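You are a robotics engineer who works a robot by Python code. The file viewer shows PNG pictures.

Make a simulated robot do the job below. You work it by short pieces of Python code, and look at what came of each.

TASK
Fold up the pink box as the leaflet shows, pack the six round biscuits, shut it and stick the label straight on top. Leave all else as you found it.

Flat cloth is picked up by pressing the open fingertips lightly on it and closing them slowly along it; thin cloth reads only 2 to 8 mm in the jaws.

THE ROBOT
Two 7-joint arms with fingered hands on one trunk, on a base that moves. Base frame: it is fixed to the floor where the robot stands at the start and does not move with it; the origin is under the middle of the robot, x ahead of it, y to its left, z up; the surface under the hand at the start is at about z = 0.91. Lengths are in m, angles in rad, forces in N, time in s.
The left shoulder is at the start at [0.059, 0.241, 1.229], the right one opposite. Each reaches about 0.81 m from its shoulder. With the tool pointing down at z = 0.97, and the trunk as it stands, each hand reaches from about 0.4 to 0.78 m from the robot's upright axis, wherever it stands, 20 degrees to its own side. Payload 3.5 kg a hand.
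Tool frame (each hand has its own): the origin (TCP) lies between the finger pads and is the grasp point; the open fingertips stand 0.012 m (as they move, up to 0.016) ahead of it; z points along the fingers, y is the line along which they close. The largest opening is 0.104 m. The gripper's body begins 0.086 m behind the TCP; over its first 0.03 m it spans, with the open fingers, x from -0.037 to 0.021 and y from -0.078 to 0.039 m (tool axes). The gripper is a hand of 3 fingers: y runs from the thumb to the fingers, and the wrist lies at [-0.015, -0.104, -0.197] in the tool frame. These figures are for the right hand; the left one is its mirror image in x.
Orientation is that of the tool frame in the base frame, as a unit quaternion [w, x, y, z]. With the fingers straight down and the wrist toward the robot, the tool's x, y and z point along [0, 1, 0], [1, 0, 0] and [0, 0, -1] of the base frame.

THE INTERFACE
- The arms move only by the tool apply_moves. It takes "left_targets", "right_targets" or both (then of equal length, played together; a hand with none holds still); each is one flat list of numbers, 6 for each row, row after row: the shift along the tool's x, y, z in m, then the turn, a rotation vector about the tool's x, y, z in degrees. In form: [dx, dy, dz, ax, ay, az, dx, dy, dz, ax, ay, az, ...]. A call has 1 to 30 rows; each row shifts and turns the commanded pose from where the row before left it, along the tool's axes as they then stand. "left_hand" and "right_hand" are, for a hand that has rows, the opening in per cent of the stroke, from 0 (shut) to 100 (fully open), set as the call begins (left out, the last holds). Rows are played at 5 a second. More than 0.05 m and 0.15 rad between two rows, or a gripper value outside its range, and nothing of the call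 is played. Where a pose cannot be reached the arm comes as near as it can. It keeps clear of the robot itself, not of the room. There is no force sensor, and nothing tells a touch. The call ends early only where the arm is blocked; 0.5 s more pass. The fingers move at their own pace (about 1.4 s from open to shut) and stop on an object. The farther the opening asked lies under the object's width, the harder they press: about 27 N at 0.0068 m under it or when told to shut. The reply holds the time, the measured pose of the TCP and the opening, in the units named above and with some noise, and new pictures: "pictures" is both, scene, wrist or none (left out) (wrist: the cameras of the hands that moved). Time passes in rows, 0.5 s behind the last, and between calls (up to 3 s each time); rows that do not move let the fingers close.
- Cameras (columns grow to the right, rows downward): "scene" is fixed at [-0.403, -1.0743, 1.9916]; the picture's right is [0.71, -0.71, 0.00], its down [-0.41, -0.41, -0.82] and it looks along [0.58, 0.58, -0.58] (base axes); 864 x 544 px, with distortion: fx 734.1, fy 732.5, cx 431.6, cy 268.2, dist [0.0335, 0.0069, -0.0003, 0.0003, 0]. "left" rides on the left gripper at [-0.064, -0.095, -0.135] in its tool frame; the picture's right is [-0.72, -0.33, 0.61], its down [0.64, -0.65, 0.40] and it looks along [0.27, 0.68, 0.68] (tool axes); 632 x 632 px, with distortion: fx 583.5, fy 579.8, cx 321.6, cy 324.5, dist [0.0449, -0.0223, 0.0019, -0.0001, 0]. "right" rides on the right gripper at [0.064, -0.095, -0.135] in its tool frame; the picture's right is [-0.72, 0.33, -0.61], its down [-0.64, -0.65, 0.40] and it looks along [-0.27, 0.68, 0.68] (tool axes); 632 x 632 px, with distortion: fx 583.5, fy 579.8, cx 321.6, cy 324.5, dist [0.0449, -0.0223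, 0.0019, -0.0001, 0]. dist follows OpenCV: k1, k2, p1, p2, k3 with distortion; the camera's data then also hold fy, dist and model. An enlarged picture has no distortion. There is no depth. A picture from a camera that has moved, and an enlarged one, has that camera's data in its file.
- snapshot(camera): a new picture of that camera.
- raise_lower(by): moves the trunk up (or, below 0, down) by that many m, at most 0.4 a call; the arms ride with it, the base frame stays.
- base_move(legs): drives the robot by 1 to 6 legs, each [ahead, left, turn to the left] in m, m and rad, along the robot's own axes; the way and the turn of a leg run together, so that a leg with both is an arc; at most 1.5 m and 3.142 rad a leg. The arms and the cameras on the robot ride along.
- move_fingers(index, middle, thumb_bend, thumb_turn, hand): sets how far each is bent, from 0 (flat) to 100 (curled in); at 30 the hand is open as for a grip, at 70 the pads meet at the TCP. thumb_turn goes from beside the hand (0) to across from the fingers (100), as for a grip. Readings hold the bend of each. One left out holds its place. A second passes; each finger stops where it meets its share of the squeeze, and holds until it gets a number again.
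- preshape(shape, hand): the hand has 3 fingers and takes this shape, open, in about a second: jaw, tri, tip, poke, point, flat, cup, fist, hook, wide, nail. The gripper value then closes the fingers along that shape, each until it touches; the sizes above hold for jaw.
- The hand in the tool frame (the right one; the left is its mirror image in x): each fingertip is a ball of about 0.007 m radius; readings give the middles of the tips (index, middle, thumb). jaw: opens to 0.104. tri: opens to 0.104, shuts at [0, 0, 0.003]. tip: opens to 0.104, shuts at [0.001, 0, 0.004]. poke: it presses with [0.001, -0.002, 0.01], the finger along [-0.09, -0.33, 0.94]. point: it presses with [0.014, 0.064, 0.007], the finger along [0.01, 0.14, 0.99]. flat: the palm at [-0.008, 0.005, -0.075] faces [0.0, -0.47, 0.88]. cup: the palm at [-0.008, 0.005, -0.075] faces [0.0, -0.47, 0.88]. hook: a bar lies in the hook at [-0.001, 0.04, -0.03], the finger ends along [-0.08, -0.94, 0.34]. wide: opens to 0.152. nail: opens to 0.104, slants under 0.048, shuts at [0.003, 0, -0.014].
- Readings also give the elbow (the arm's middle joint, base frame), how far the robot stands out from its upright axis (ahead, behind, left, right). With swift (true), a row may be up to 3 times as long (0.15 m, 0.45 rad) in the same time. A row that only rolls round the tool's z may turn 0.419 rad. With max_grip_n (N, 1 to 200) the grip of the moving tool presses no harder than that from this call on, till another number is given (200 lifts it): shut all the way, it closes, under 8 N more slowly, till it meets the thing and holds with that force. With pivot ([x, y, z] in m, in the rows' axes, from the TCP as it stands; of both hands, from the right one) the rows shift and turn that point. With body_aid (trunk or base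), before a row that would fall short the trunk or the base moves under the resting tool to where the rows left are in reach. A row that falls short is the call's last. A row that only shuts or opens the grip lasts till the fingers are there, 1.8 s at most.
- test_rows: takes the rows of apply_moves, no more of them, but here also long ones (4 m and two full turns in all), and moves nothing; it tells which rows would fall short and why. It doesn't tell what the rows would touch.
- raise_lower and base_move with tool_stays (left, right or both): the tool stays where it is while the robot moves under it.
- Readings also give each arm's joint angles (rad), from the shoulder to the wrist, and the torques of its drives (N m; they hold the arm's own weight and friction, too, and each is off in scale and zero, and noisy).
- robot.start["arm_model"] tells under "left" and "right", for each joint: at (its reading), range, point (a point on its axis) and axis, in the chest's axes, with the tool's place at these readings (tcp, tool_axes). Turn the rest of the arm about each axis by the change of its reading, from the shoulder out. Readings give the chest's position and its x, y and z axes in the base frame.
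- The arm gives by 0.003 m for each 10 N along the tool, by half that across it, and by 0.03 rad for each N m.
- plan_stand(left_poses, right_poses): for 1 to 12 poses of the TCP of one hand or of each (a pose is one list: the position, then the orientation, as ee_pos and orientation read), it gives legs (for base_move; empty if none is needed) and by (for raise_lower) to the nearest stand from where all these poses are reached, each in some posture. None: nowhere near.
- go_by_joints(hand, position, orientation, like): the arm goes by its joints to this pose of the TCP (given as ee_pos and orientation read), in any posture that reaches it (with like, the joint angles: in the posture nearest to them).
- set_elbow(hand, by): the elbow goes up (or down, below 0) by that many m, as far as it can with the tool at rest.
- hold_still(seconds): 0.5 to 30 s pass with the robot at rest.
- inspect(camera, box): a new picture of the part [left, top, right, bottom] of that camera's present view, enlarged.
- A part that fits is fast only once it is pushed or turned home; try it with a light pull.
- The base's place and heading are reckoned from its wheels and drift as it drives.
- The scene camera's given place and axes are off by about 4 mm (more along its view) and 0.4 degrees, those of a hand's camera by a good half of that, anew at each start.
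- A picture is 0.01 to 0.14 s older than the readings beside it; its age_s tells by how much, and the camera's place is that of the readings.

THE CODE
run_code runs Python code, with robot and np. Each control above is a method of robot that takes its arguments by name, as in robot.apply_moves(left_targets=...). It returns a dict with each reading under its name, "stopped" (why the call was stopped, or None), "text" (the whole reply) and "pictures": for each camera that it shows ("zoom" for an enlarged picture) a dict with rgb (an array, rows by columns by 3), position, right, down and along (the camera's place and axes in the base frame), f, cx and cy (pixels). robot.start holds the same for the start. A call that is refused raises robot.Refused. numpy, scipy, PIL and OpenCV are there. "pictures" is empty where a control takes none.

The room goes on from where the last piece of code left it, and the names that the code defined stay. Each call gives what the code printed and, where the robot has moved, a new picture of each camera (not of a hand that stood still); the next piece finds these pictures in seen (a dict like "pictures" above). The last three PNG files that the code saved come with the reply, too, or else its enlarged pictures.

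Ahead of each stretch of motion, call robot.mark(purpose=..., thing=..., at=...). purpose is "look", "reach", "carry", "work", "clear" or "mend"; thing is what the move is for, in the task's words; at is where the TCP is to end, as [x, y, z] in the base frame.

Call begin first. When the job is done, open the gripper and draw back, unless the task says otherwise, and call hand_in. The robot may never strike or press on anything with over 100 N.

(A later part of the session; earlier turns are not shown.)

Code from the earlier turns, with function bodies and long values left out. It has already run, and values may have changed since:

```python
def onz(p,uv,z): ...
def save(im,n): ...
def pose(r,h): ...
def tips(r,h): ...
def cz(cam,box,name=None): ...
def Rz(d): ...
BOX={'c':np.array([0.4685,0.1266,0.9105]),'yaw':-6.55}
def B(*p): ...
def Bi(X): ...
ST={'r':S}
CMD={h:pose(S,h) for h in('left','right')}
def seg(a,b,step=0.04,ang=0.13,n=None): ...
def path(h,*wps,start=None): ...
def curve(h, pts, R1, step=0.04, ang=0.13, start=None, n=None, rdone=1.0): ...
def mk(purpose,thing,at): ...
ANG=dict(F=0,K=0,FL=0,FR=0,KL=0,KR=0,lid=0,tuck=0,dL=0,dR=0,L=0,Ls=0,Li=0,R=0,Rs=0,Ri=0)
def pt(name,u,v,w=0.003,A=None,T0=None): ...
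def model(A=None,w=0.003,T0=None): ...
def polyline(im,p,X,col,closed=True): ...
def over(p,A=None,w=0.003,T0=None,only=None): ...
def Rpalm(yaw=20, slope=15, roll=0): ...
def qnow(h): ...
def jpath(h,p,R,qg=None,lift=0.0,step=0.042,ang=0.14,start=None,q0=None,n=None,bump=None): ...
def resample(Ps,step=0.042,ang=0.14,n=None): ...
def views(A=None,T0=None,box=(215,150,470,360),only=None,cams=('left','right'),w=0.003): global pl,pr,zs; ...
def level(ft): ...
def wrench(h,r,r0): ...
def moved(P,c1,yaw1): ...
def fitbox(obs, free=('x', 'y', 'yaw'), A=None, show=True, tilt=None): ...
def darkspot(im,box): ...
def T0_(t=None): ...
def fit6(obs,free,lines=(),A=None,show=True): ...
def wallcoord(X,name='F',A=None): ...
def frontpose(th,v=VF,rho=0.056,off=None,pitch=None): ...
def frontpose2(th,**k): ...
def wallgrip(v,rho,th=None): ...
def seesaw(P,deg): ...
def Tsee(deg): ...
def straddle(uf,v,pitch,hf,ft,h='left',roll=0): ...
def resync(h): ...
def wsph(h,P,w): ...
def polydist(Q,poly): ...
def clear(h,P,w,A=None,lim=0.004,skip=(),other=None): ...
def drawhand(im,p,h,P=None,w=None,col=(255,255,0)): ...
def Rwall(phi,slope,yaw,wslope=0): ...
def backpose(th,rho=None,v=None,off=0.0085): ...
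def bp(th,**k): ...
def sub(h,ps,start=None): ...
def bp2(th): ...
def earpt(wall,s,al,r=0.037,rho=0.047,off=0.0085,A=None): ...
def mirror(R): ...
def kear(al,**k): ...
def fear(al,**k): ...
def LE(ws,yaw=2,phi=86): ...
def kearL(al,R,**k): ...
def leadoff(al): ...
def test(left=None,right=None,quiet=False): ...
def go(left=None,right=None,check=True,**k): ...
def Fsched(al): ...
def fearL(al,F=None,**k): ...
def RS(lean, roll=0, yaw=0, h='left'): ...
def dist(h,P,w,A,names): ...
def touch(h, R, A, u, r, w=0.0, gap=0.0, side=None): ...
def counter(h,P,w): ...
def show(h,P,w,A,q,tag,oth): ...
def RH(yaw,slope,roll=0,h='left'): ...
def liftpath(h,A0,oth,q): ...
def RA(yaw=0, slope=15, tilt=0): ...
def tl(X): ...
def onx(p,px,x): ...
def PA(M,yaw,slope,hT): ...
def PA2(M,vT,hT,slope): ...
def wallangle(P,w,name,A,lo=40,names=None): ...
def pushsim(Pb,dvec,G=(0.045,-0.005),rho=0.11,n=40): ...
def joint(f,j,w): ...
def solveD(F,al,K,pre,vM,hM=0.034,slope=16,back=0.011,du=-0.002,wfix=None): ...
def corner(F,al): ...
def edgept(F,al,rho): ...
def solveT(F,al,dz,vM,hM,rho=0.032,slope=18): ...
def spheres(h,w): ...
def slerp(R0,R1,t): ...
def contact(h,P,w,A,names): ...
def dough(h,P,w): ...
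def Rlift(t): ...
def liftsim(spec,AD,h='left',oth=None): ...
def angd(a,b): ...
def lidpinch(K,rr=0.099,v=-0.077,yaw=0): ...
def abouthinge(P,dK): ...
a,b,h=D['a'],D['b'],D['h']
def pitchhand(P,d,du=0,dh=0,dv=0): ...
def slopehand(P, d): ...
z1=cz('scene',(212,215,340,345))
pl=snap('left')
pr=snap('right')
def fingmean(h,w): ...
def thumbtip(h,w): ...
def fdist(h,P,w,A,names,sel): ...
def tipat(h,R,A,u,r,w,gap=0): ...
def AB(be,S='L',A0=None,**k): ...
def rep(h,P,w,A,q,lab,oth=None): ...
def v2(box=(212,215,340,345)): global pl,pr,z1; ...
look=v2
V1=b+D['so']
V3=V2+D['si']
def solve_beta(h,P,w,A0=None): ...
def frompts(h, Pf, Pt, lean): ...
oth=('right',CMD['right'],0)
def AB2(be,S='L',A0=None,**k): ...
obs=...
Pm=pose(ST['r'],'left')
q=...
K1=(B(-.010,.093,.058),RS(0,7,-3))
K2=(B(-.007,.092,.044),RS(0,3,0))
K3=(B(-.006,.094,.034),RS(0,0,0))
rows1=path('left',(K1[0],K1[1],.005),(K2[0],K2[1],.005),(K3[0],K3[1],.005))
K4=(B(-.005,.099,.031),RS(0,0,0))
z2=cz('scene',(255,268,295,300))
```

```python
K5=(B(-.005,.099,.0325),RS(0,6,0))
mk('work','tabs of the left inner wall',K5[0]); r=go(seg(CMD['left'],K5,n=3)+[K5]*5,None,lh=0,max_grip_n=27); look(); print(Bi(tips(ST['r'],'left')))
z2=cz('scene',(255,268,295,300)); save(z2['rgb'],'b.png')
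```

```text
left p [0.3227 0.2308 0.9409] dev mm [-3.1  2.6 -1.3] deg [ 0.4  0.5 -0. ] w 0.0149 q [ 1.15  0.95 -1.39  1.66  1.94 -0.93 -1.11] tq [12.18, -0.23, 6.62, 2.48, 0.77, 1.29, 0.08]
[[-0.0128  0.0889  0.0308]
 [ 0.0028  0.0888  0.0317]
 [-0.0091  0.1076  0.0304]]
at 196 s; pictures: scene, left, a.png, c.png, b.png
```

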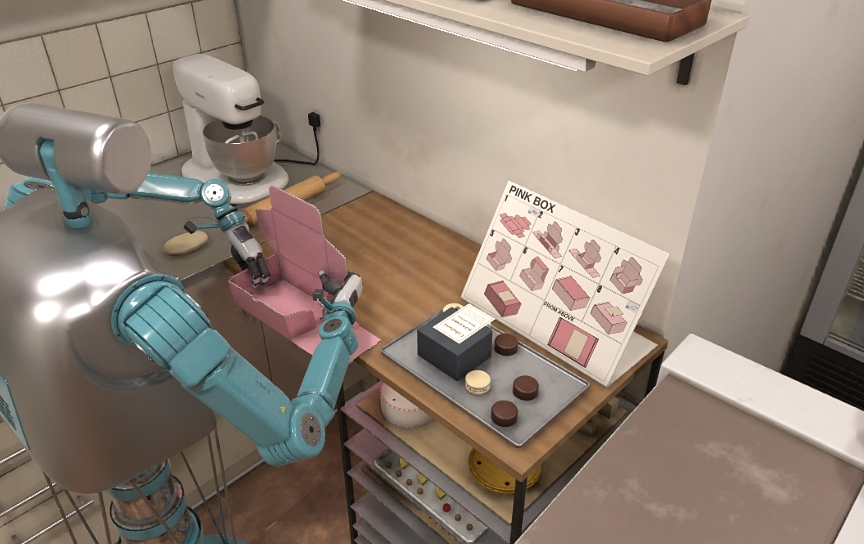

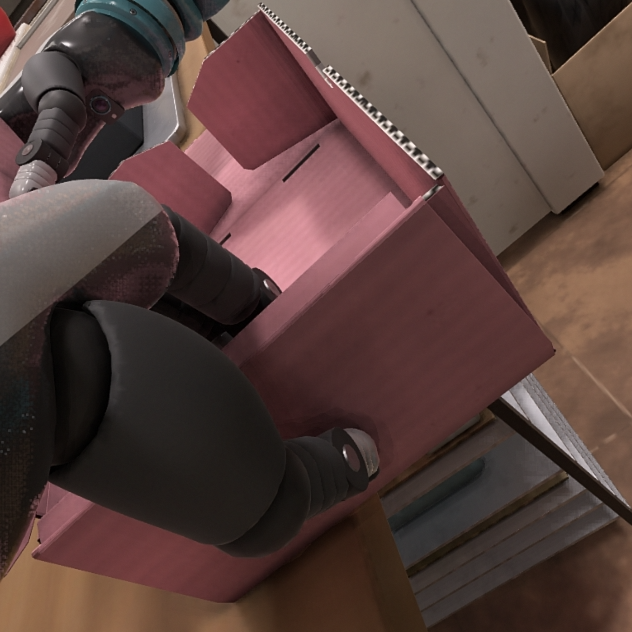

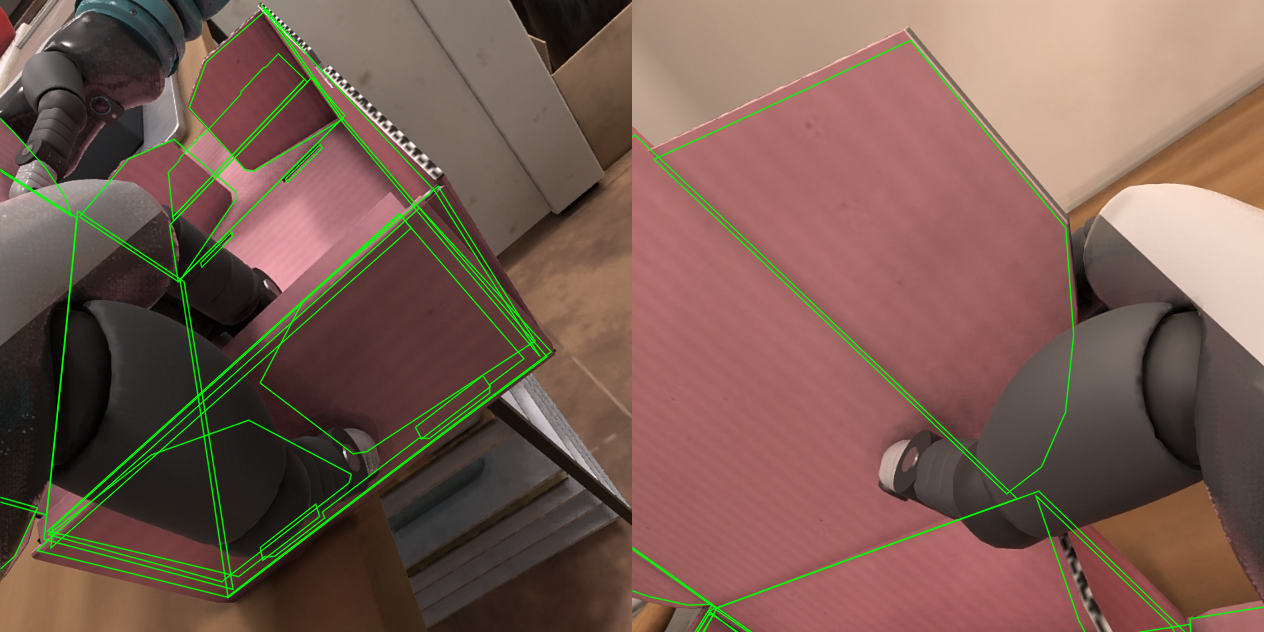

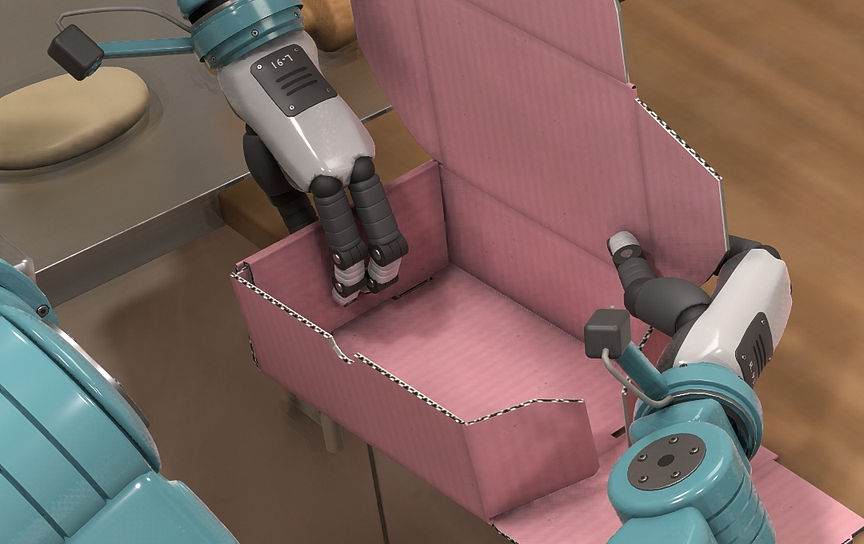

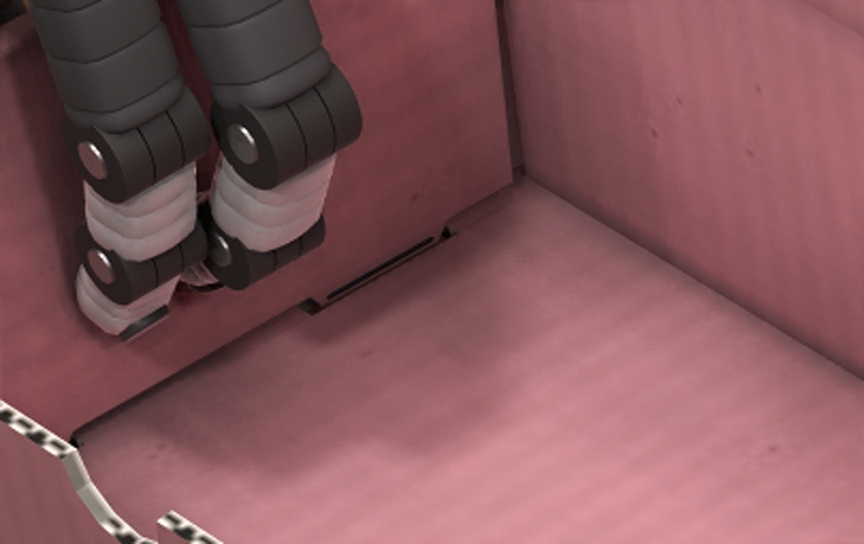

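```python
K6=(B(-.006,.100,.0305),RS(0,-5,0))
mk('work','tabs of the left inner wall',K6[0]); r=go(seg(CMD['left'],K6,n=4)+[K6]*1,None,lh=0); look(); print(Bi(tips(ST['r'],'left')))
z2=cz('scene',(250,268,290,300)); save(z2['rgb'],'b.png')
```

```text
left p [0.3239 0.2294 0.9414] dev mm [-0.8  0.3  1.2] deg [-0.1  0.1  0.2] w 0.0127 q [ 1.25  0.9  -1.47  1.72  1.72 -1.   -0.86] tq [10.47, 1.46, 4.67, 1.59, -0.16, 0.58, -0.08]
[[-0.0106  0.0888  0.028 ]
 [ 0.004   0.0883  0.0292]
 [-0.0075  0.1079  0.0313]]
at 197 s; pictures: scene, left, a.png, c.png, b.png
```

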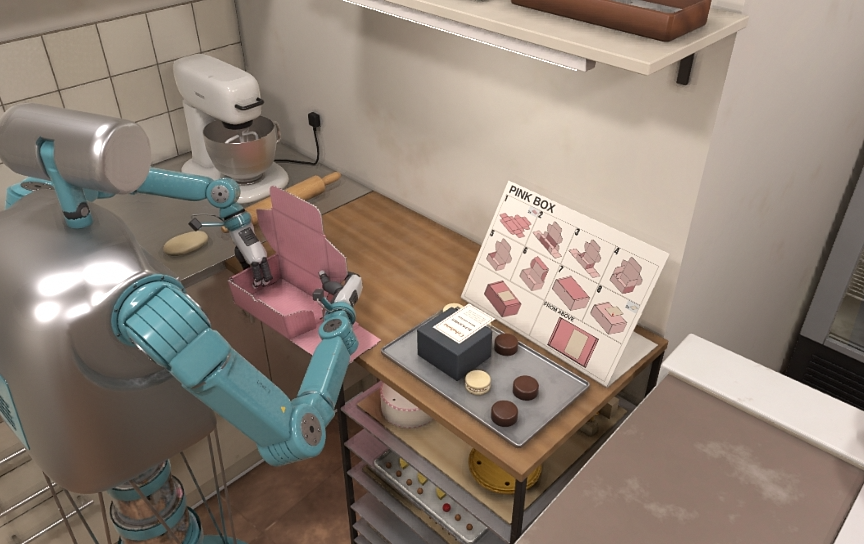

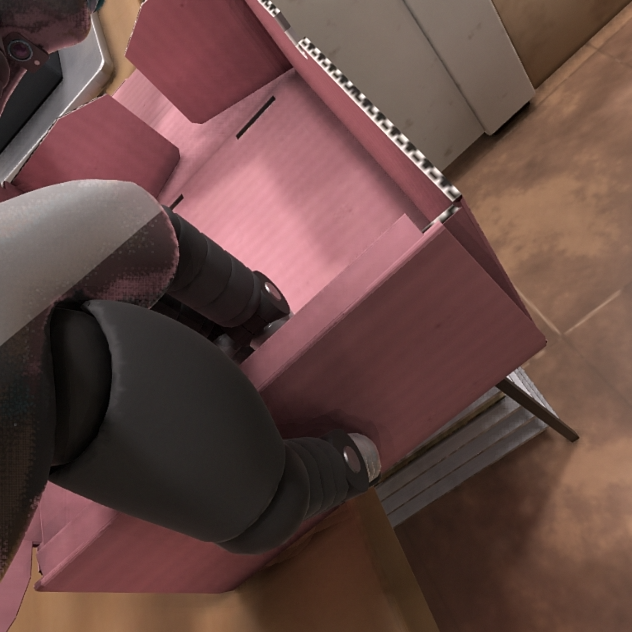

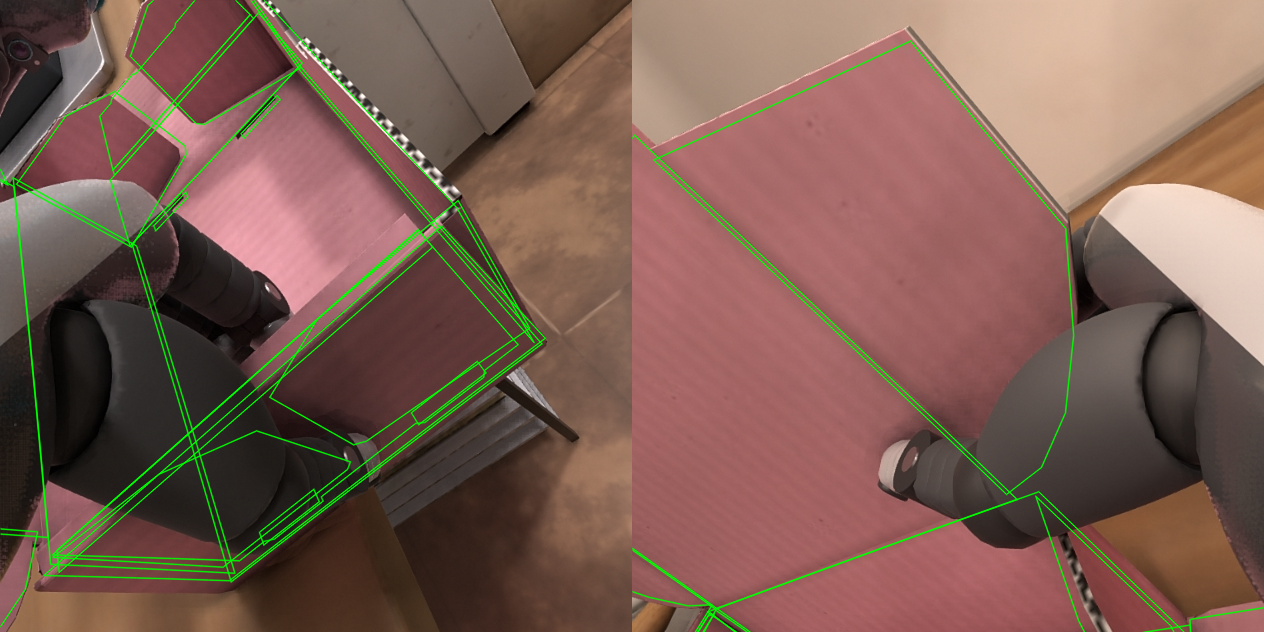

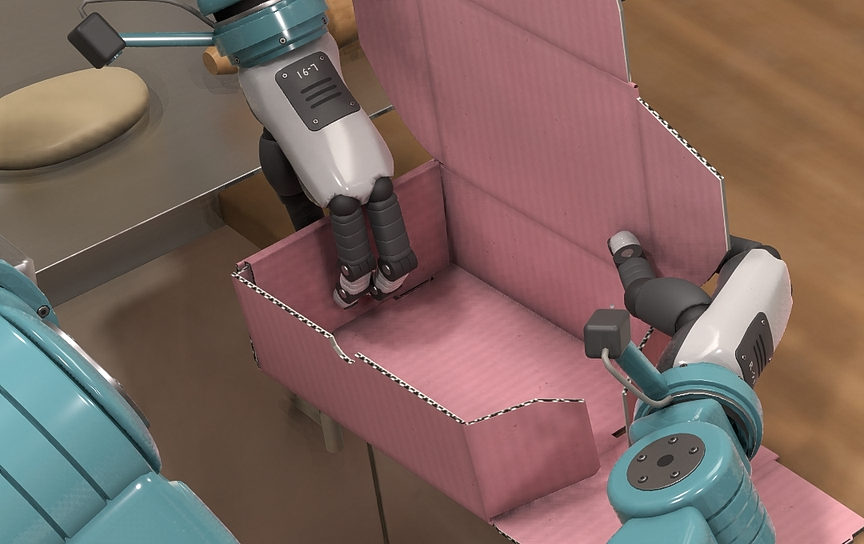

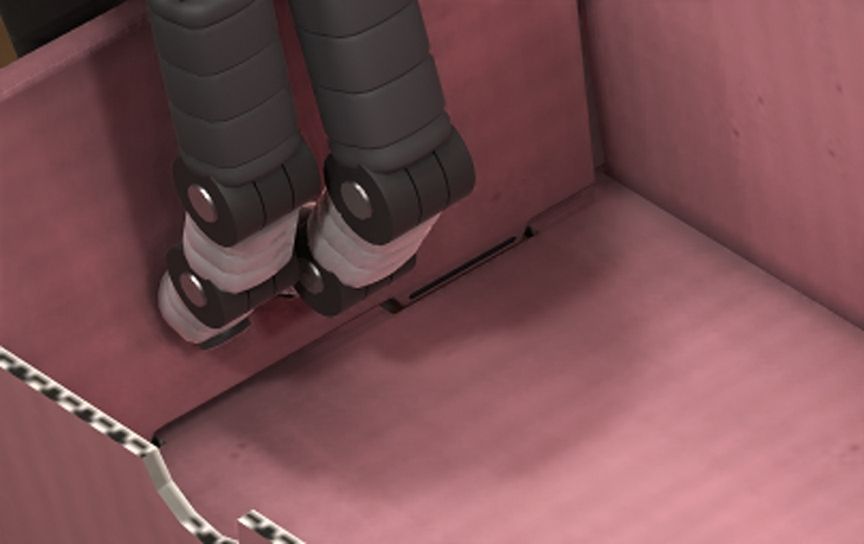

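```python
K7=(B(-.006,.100,.029),RS(0,-7,0))
mk('work','tabs of the left inner wall',K7[0]); r=go([K6]*2+seg(CMD['left'],K7,n=2)+[K7]*1,None,lh=0,max_grip_n=5); look(); print(Bi(tips(ST['r'],'left')))
z2=cz('scene',(250,268,290,300)); save(z2['rgb'],'b.png'); z3=cz('left',(360,160,500,300)); save(z3['rgb'],'a.png')
```

```text
left p [0.3242 0.2299 0.9381] dev mm [-0.5  0.8 -0.6] deg [-0.   0.3  0.3] w 0.0143 q [ 1.26  0.88 -1.49  1.72  1.69 -1.01 -0.83] tq [11.56, 1.45, 5.05, 1.3, 0.05, 0.09, 0.11]
[[-0.0127  0.0881  0.0224]
 [ 0.0046  0.085   0.0236]
 [-0.0055  0.1089  0.0285]]
at 198 s; pictures: scene, c.png, b.png, a.png
```

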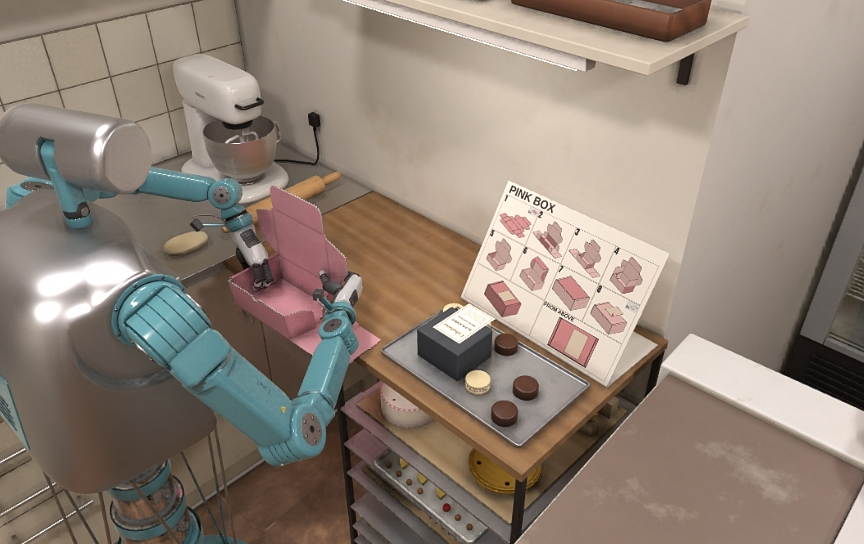

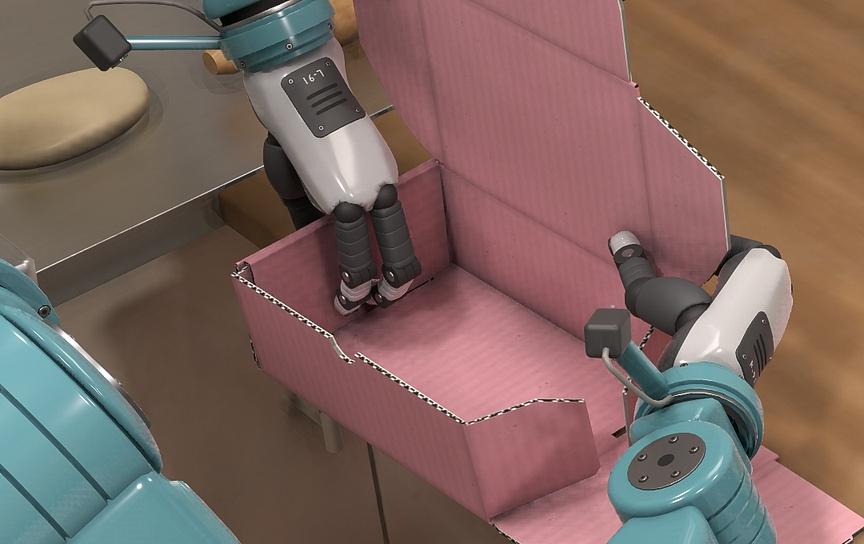

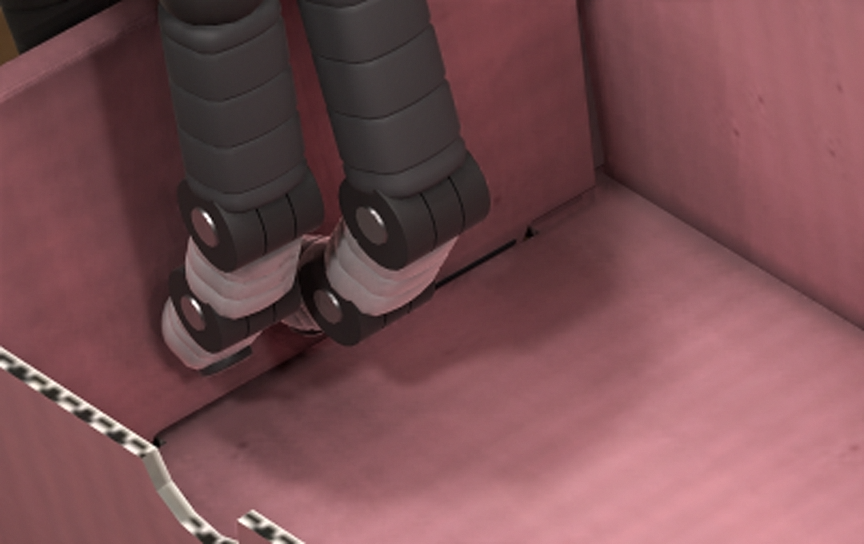

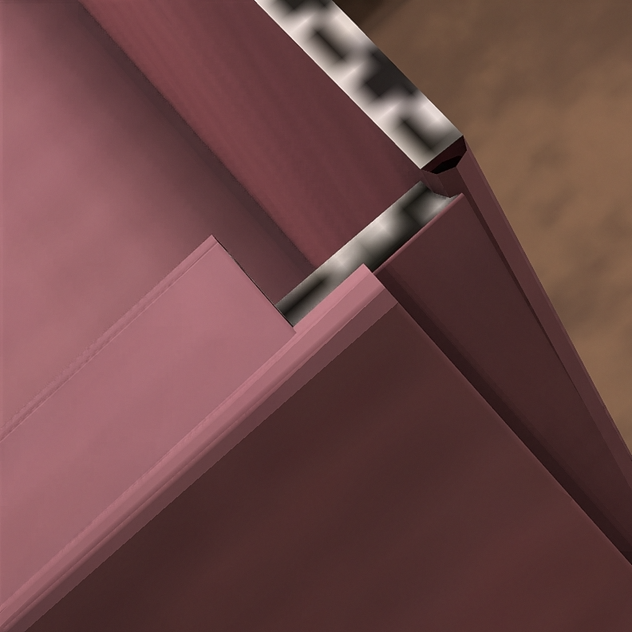

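```python
z4=cz('scene',(226,272,246,288)); save(z4['rgb'],'a.png')
z5=cz('scene',(268,276,284,288)); im=z5['rgb'].astype(float); save(np.clip((im-10)*2,0,255).astype(np.uint8),'b.png')
z6=cz('scene',(478,232,560,300)); save(z6['rgb'],'c.png')
```

```text
at 198 s; pictures: a.png, b.png, c.png
```

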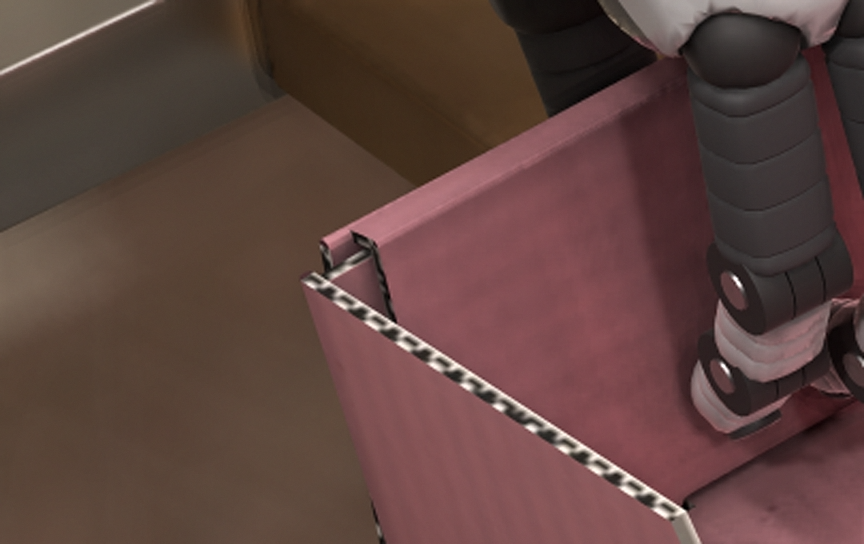

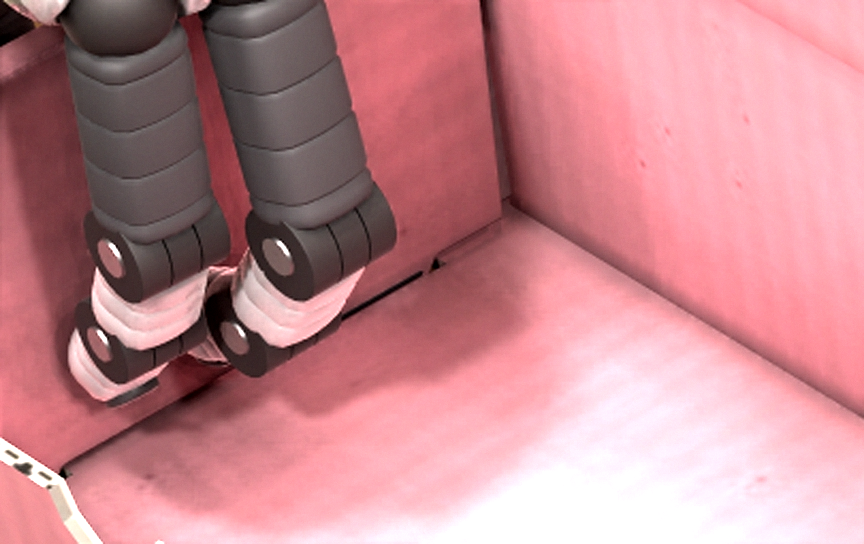

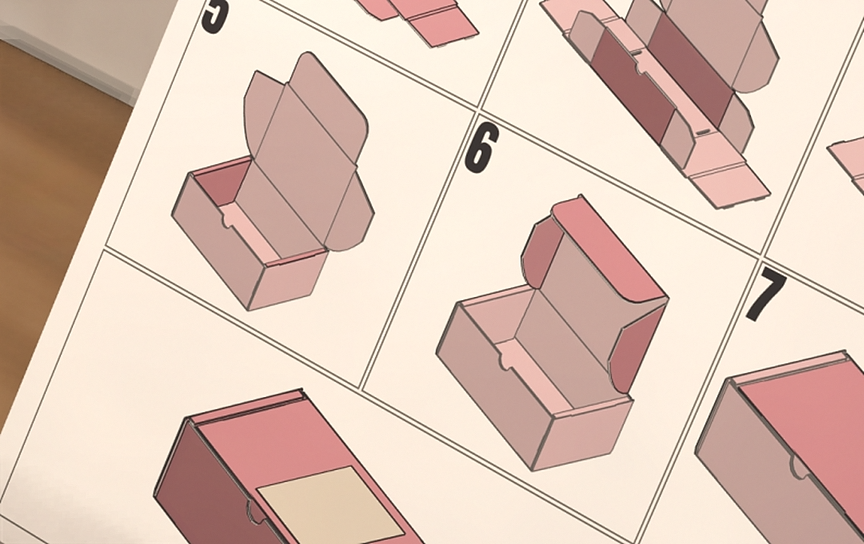

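```python
K8=(B(-.006,.099,.031),RS(0,-2,0))
mk('work','tabs of the left inner wall',K8[0]); r=go(seg(CMD['left'],K8,n=2)+[K8]*4,None,lh=26); look(); print(Bi(tips(ST['r'],'left')))
z2=cz('scene',(250,268,290,300)); save(z2['rgb'],'b.png'); z4=cz('scene',(226,272,246,288)); save(z4['rgb'],'a.png')
```

```text
left p [0.3241 0.2277 0.9395] dev mm [-0.7 -0.4 -1.2] deg [0.3 0.2 0.2] w 0.0269 q [ 1.22  0.91 -1.45  1.7   1.76 -0.97 -0.92] tq [12.22, 1.81, 5.57, 1.79, 0.38, 0.27, 0.08]
[[-0.0134  0.079   0.0251]
 [ 0.0049  0.0792  0.0254]
 [-0.0071  0.1202  0.0279]]
at 200 s; pictures: scene, left, c.png, b.png, a.png
```

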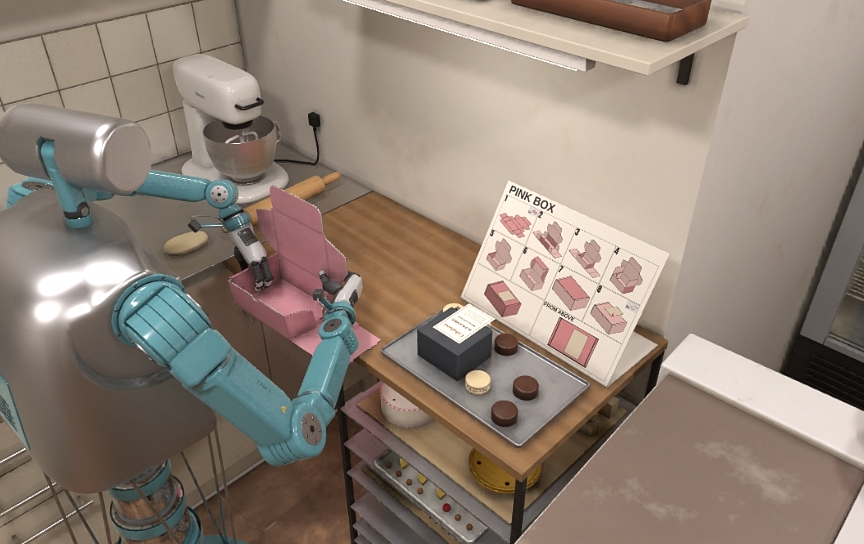

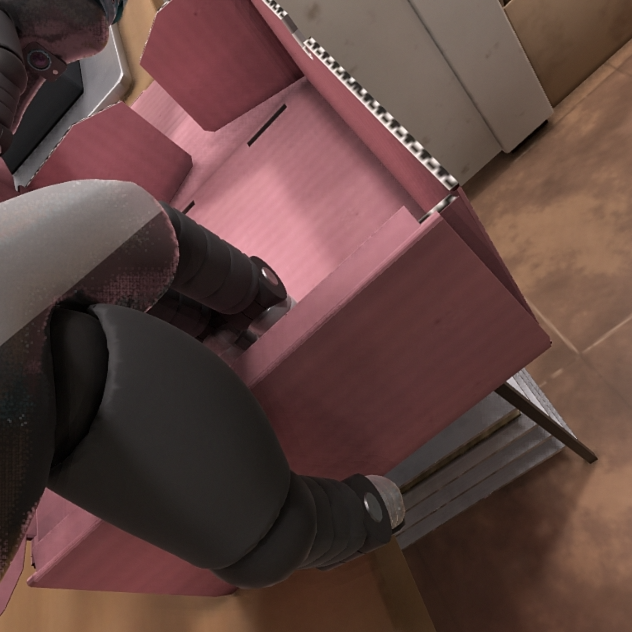

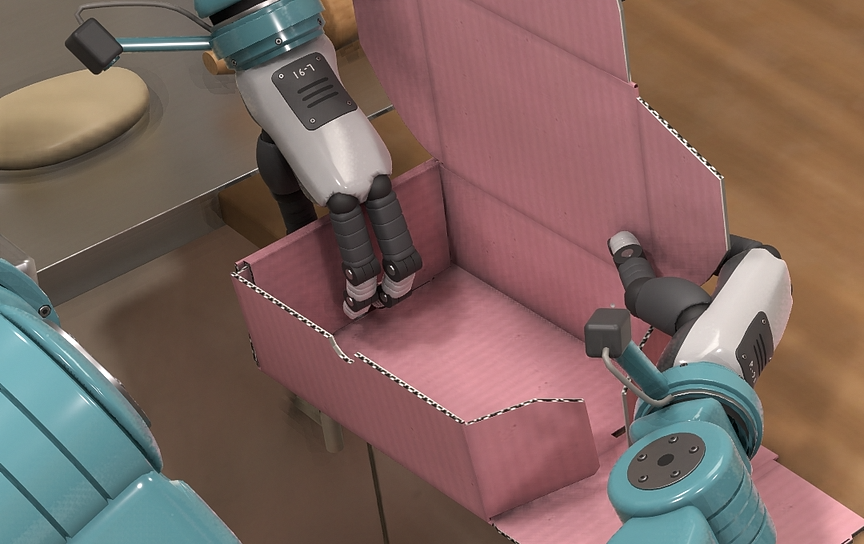

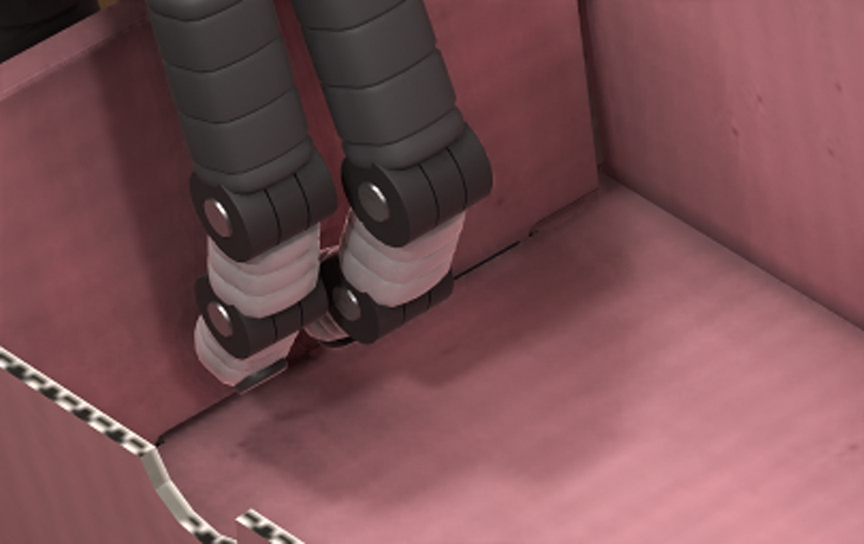

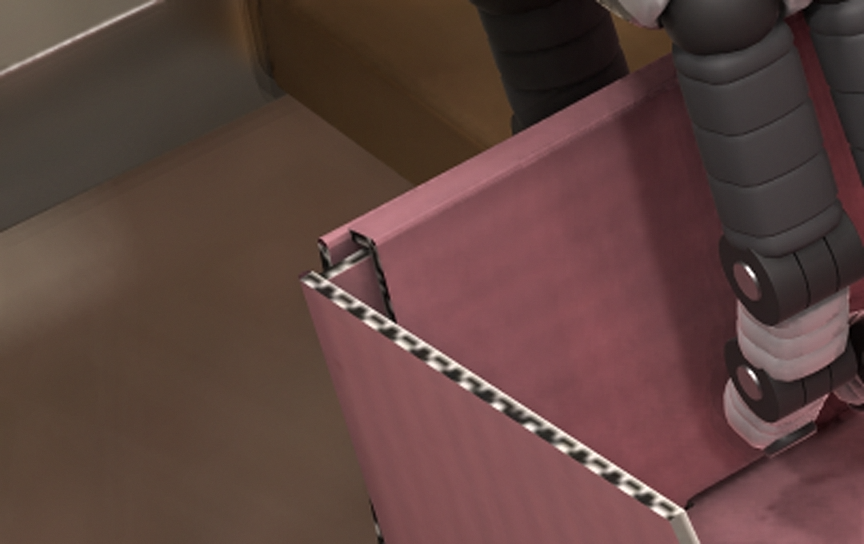

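```python
ANG.update(L=90,Ls=75,Li=105,FL=90,KL=90)
obs=[(z1,'F',(-a-h,.1,.0015),(232,275)),(z1,'F',(-a-h,-.1,.0015),(466,424)),(z1,'base',(-a,-.1,.0015),(491,521)),(z1,'base',(a-.0015,.094,.003),(456,264)),
(z1,'dR',(.247,-.1555,.003),(722,178)),(pl,'L',(-.0703,V1,0),(442,218)),(pl,'L',(-.0703,b,0),(549,343)),(pl,'L',(.0703,V1,0),(29,584)),(pl,'L',(.0703,b,0),(236,594)),(pl,'F',(-a-h,.1,.0015),(454,188)),
(z1,'base',(.0225,-.0965,.003),(613,435)),(pl,'base',(-.0225,-.0965,.003),(249,144)),(pl,'base',(-.05,-.0965,.003),(286,105)),(pl,'base',(.0225,-.0965,.003),(193,203)),
(z1,'FR',(-.123,-.164,0),(584,400)),(z1,'FR',(-.0755,-.164,0),(599,467)),(pl,'FR',(-.0755,-.164,.003),(201,129)),(pl,'FR',(-.123,-.164,.003),(141,64)),(pl,'KR',(.123,-.164,.003),(121,102)),(pl,'KR',(.0755,-.164,.003),(190,157))]
ANG.update(fit6(obs,['x','y','yaw','F','K','lid','FR','KR']))
print({k:round(float(v),1) for k,v in ANG.items()})
W=0.05; oth=('right',CMD['right'],0); q=ST['r']['left_joint angles']
def pushF(R,v,hh,w,F):
    A=dict(ANG,F=F); u=-0.13
    while True:
        P=(B(u,v,hh),R); g=dist('left',P,w,A,['F'])
        if g[0]<0.0003: return P,g
        u+=max(0.0003,g[0]*0.8)
Rp=RS(8,0,0)
for F in (ANG['F'],91):
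    P,g=pushF(Rp,-0.015,0.06,W,F); q=rep('left',P,W,dict(ANG,F=F),q,(round(F),g[2]),oth)
for v,hh in[(-.108,.09),(-.108,.04),(-.10,.02),(-.07,.016),(-.052,.013)]:
    q=rep('left',(B(-.0025,v,hh),RS(0,0,0)),W,ANG,q,'ear',oth)
```

```text
c [0.3359 0.1287 0.9097] yaw 3.05 {'pit': 0.0, 'rol': 0.0} {'F': 83.5, 'K': 90.7, 'lid': -0.8, 'FR': 69.0, 'KR': 62.5} res mm [1.8 2.6 1.3 2.3 0.1 1.2 0.4 2.  2.8 0.7 0.8 1.4 2.3 0.6 1.9 0.5 1.8 1.3 0.5 0.2]
{'F': 83.5, 'K': 90.7, 'FL': 90.0, 'FR': 69.0, 'KL': 90.0, 'KR': 62.5, 'lid': -0.8, 'tuck': 0.0, 'dL': 0.0, 'dR': 0.0, 'L': 90.0, 'Ls': 75.0, 'Li': 105.0, 'R': 0.0, 'Rs': 0.0, 'Ri': 0.0}
(84, 'mDIP') tcp [-0.097 -0.015  0.06 ] th [-0.097  0.018  0.057] fi [-0.094 -0.047  0.057] | F/mDIP 0 | q [ 1.11  0.8  -1.4   2.19  1.14 -0.95 -0.21] m 0.32 e 0.000 elb [0.13 0.48 1.17]
(91, 'mDIP') tcp [-0.088 -0.015  0.06 ] th [-0.087  0.018  0.057] fi [-0.085 -0.047  0.057] | F/mDIP 0 | q [ 1.05  0.78 -1.31  2.16  1.16 -0.99 -0.27] m 0.36 e 0.000 elb [0.13 0.47 1.16]
ear tcp [-0.003 -0.108  0.09 ] th [-0.003 -0.075  0.087] fi [-0.    -0.14   0.087] | tuck/wrist 3; HANDS mDIP/tbulge 2 | q [ 1.22  0.37 -1.26  1.57  1.44 -1.12 -0.44] m 0.77 e 0.000 elb [0.2  0.36 1.17]
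ear tcp [-0.003 -0.108  0.04 ] th [-0.003 -0.075  0.037] fi [-0.    -0.14   0.037] | tuck/wrist 2; KR/mtip 3; HANDS mPIP/tbulge -1 | q [ 1.12  0.35 -1.26  1.51  1.37 -1.07 -0.52] m 0.75 e 0.000 elb [0.19 0.36 1.14]
ear tcp [-0.002 -0.1    0.02 ] th [-0.002 -0.067  0.017] fi [ 0.    -0.132  0.017] | lid/wrist 3; tuck/wrist 2; KR/mtip -5; FR/itip 2; HANDS mMCP/tbulge 2 | q [ 1.06  0.35 -1.24  1.49  1.35 -1.06 -0.57] m 0.76 e 0.000 elb [0.18 0.36 1.13]
ear tcp [-0.002 -0.07   0.016] th [-0.002 -0.037  0.013] fi [ 0.    -0.102  0.013] | base/itip 2; lid/wrist 2; tuck/wrist 2; KR/mPIP -3; FR/iPIP -0; R/itip 2; HANDS palm/tIP 15 | q [ 1.03  0.43 -1.2   1.54  1.37 -1.07 -0.61] m 0.83 e 0.000 elb [0.17 0.38 1.12]
ear tcp [-0.002 -0.052  0.013] th [-0.002 -0.019  0.01 ] fi [ 0.    -0.084  0.01 ] | base/itip -1; lid/wrist 2; tuck/wrist 2; table/mtip 3 | q [ 1.    0.48 -1.18  1.56  1.38 -1.08 -0.65] m 0.88 e 0.000 elb [0.17 0.4  1.12]
at 200 s; pictures: none, as the robot has not moved
```

```python
Rp=RS(12,0,9); q=ST['r']['left_joint angles']
Pa,g=pushF(Rp,-0.008,0.058,W,ANG['F']); q=rep('left',Pa,W,ANG,q,g[2],oth)
Pb,g=pushF(Rp,-0.008,0.058,W,91.5); q=rep('left',Pb,W,dict(ANG,F=91.5),q,g[2],oth); print(fdist('left',Pb,W,dict(ANG,F=91.5),['F'],'t'))
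ua=Bi(Pa[0])[0]
up=(B(-.006,.097,.088),RS(2,0,1))
rowsA=path('left',(up[0],up[1],.03))
rowsA+=curve('left',[B(-.012,.092,.115),B(ua-.02,0.0,.125),B(ua-.012,-.008,.062)],Rp,0.025,start=rowsA[-1])
rowsA+=path('left',(B(ua-.002,-.008,.058),Rp,.01),(Pb[0],Rp,.004),start=rowsA[-1])
for P in rowsA: print(np.round(Bi(P[0]),3),clear('left',P,W,ANG,0.007,other=oth))
test(rowsA)
tr=[onz(zs0,p,0.915) for zs0 in [cz('scene',(215,150,470,360))] for p in[(540,515),(700,410)]]; print(tr)
```

```text
tIP tcp [-0.09  -0.008  0.058] th [-0.084  0.024  0.055] fi [-0.092 -0.04   0.055] | F/tIP 0 | q [ 1.11  0.83 -1.38  2.16  1.24 -0.92 -0.48] m 0.35 e 0.000 elb [0.13 0.48 1.17]
mtip tcp [-0.082 -0.008  0.058] th [-0.076  0.024  0.055] fi [-0.084 -0.04   0.055] | F/mtip 0 | q [ 1.04  0.81 -1.3   2.13  1.25 -0.97 -0.53] m 0.38 e 0.000 elb [0.13 0.48 1.16]
(np.float64(0.0004764429146054362), 'F', 'ttip')
[-0.006  0.098  0.06 ] 
[-0.006  0.097  0.088] 
[-0.02   0.084  0.102] 
[-0.037  0.067  0.108] 
[-0.055  0.05   0.109] 
[-0.072  0.033  0.107] 
[-0.088  0.015  0.099] 
[-0.099  0.     0.085] 
[-0.102 -0.008  0.062] 
[-0.097 -0.008  0.06 ] F/tIP 7
[-0.092 -0.008  0.058] F/tIP 2
[-0.089 -0.008  0.058] F/tIP -1
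[-0.085 -0.008  0.058] F/tIP -5
[-0.082 -0.008  0.058] F/tIP -8
14 every row is in reach
[array([ 0.3967, -0.1515,  0.915 ]), array([ 0.5953, -0.1507,  0.915 ])]
at 200 s; pictures: scene, 623_zoom.png
```

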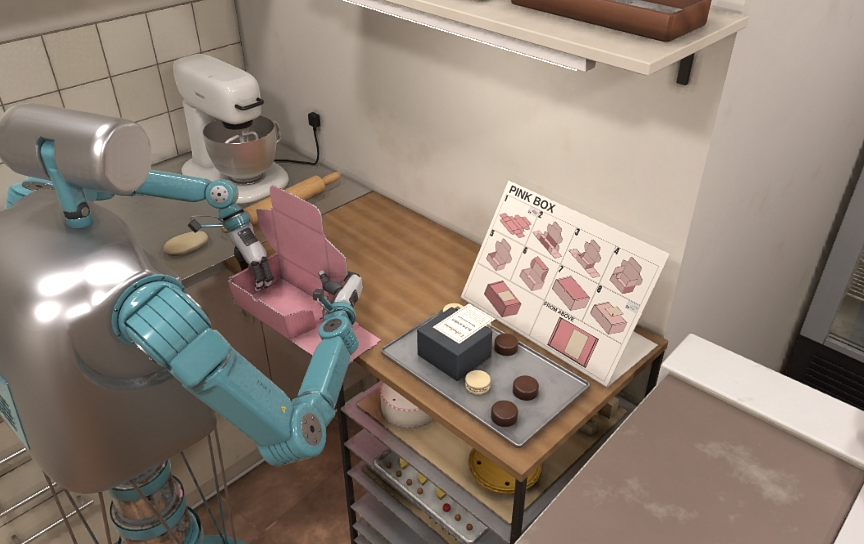

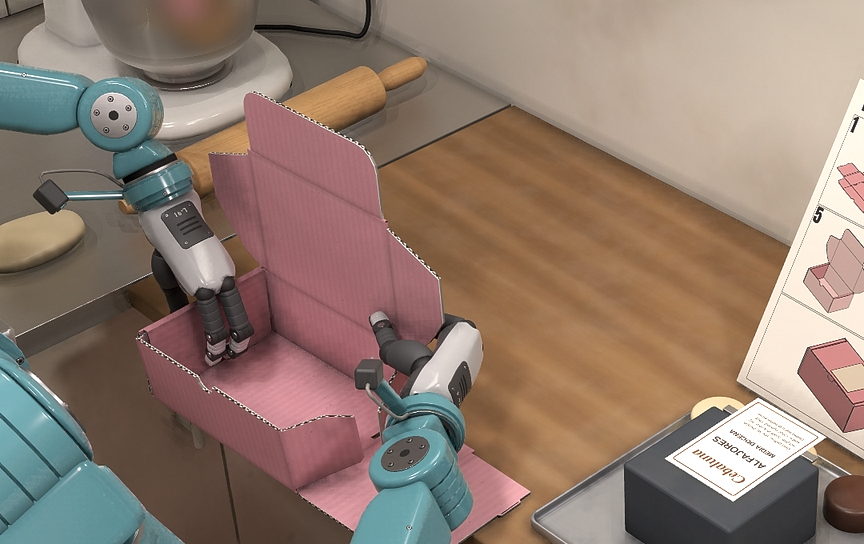

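```python
Pb2=(Pb[0]+Rz(BOX['yaw'])@np.array([.001,0,0]),Rp); rowsA[-1]=Pb2
mk('work','front wall of the pink box',Pb2[0]); r=go(rowsA,None,lh=48); ANG.update(F=90); look(); print(Bi(tips(ST['r'],'left')))
z2=cz('scene',(245,268,285,300)); save(z2['rgb'],'b.png')
```

```text
left p [0.2536 0.1171 0.9666] dev mm [-2.   0.7 -1.1] deg [ 0.1  0.2 -0.2] w 0.0496 q [ 1.25  0.83 -1.54  2.14  1.29 -0.83 -0.47] tq [11.94, 0.92, 6.39, 1.69, -0.3, 0.88, -0.06]
[[-0.093  -0.0376  0.0516]
 [-0.0768 -0.0408  0.055 ]
 [-0.0778  0.0255  0.054 ]]
at 203 s; pictures: scene, left, a.png, c.png, b.png
```

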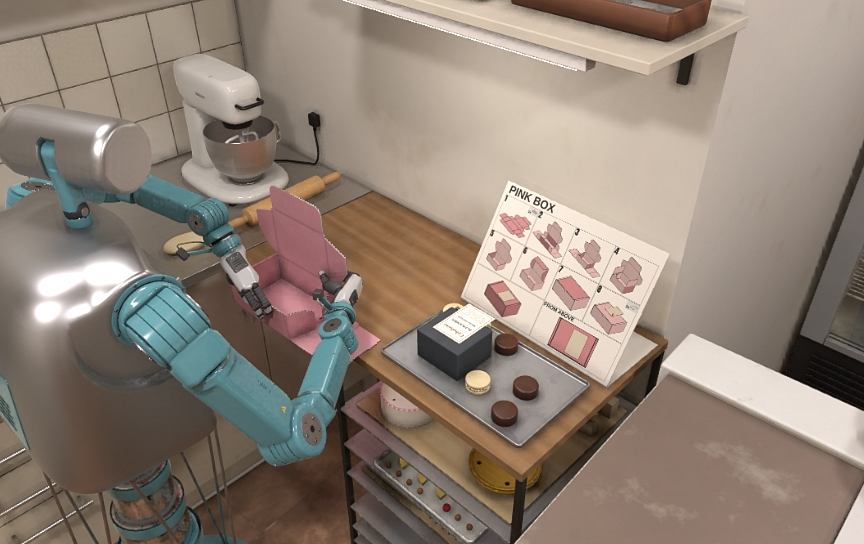

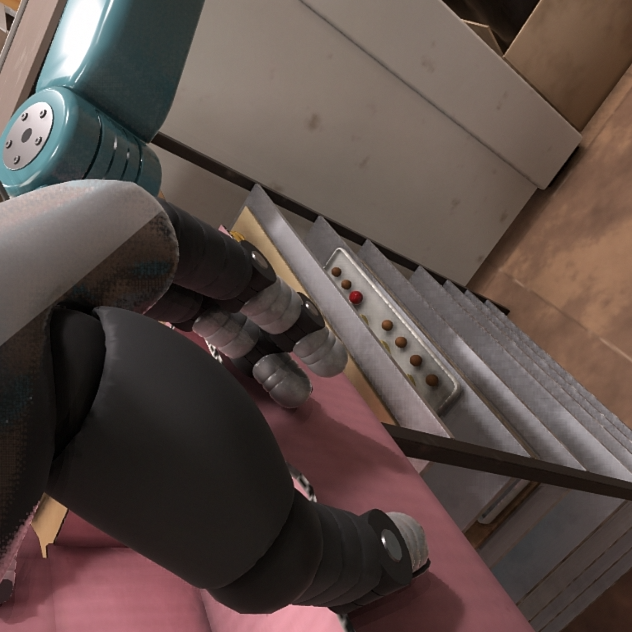

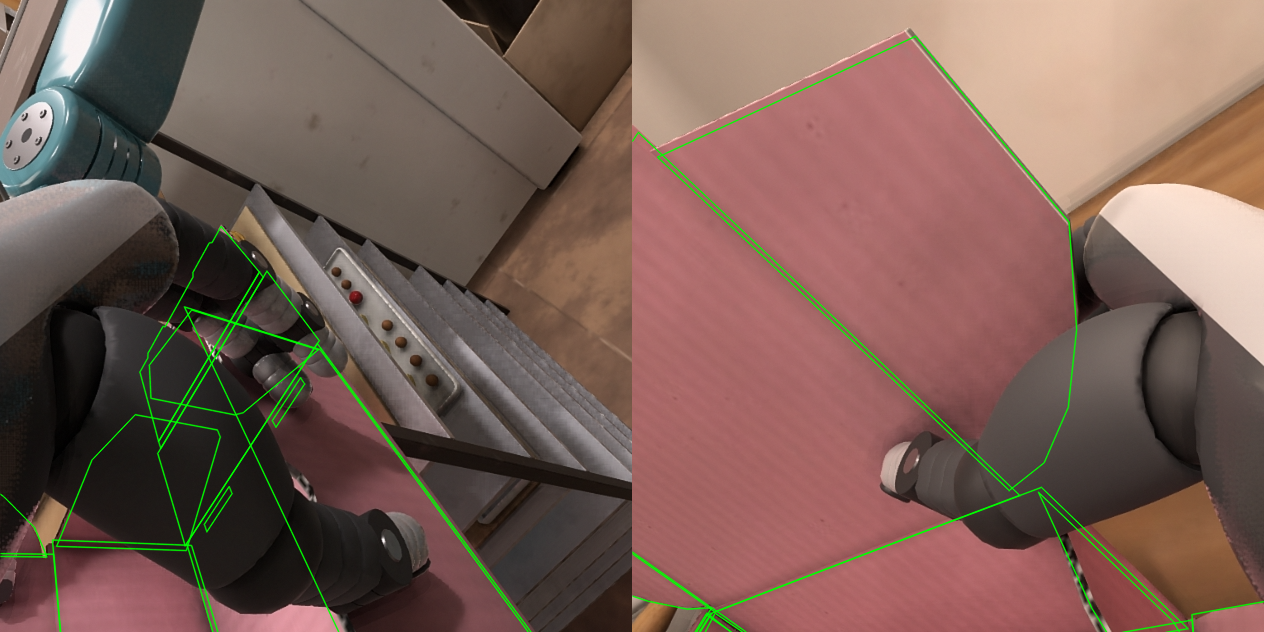

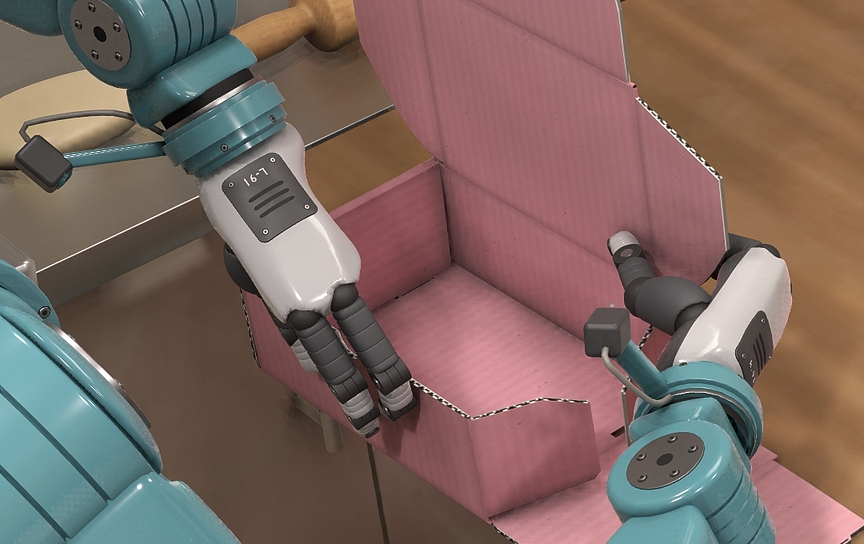

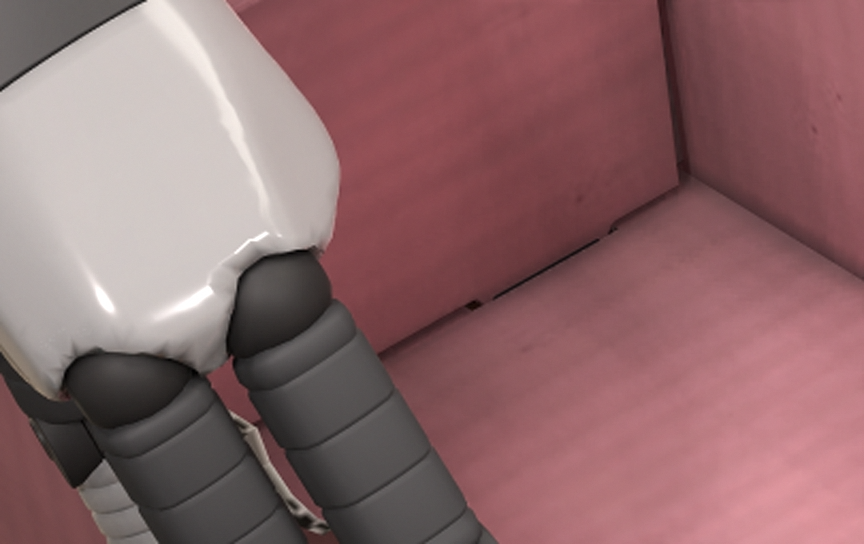

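```python
old=dict(c=BOX['c'].copy(),yaw=BOX['yaw']); newc=np.array([0.382,0.134,0.9097]); newy=-2.0
def carry(P,s,dz=0):
    Rr=Rz((newy-old['yaw'])*s); c=old['c']+(newc-old['c'])*s; return (c+Rr@(P[0]-old['c'])+[0,0,dz],Rr@P[1])
L0,R0_=CMD['left'],CMD['right']
ss=[0,.12,.35,.62,.87,1,1]; dz=[.002,.002,.002,.002,.002,.002,0]
LL=[carry(L0,s) for s in ss]; RR=[carry(R0_,s,d) for s,d in zip(ss,dz)]
mk('carry','pink box',LL[-1][0]); r=go(LL,RR,lh=48,rh=0)
BOX['c']=newc; BOX['yaw']=newy; look((222,205,350,335))
```

```text
left p [0.2997 0.1292 0.9662] dev mm [-1.2  0.4 -1.5] deg [-0.2  0.1 -0.1] w 0.0497 q [ 1.3   0.8  -1.53  1.92  1.57 -0.84 -0.83] tq [12.06, 1.41, 6.34, 1.72, -0.05, 0.83, 0.01]
right p [0.4486 0.0527 1.0104] dev mm [-1.2  0.5  3.3] deg [ 0.1 -0.4 -0. ] w 0.0001 q [ 0.5   0.3  -0.7   1.44  1.72 -0.15  0.28] tq [8.7, 2.12, 0.69, 2.37, -0.34, -0.25, -0.4]
at 205 s; pictures: scene, right, left, a.png, b.png, c.png
```

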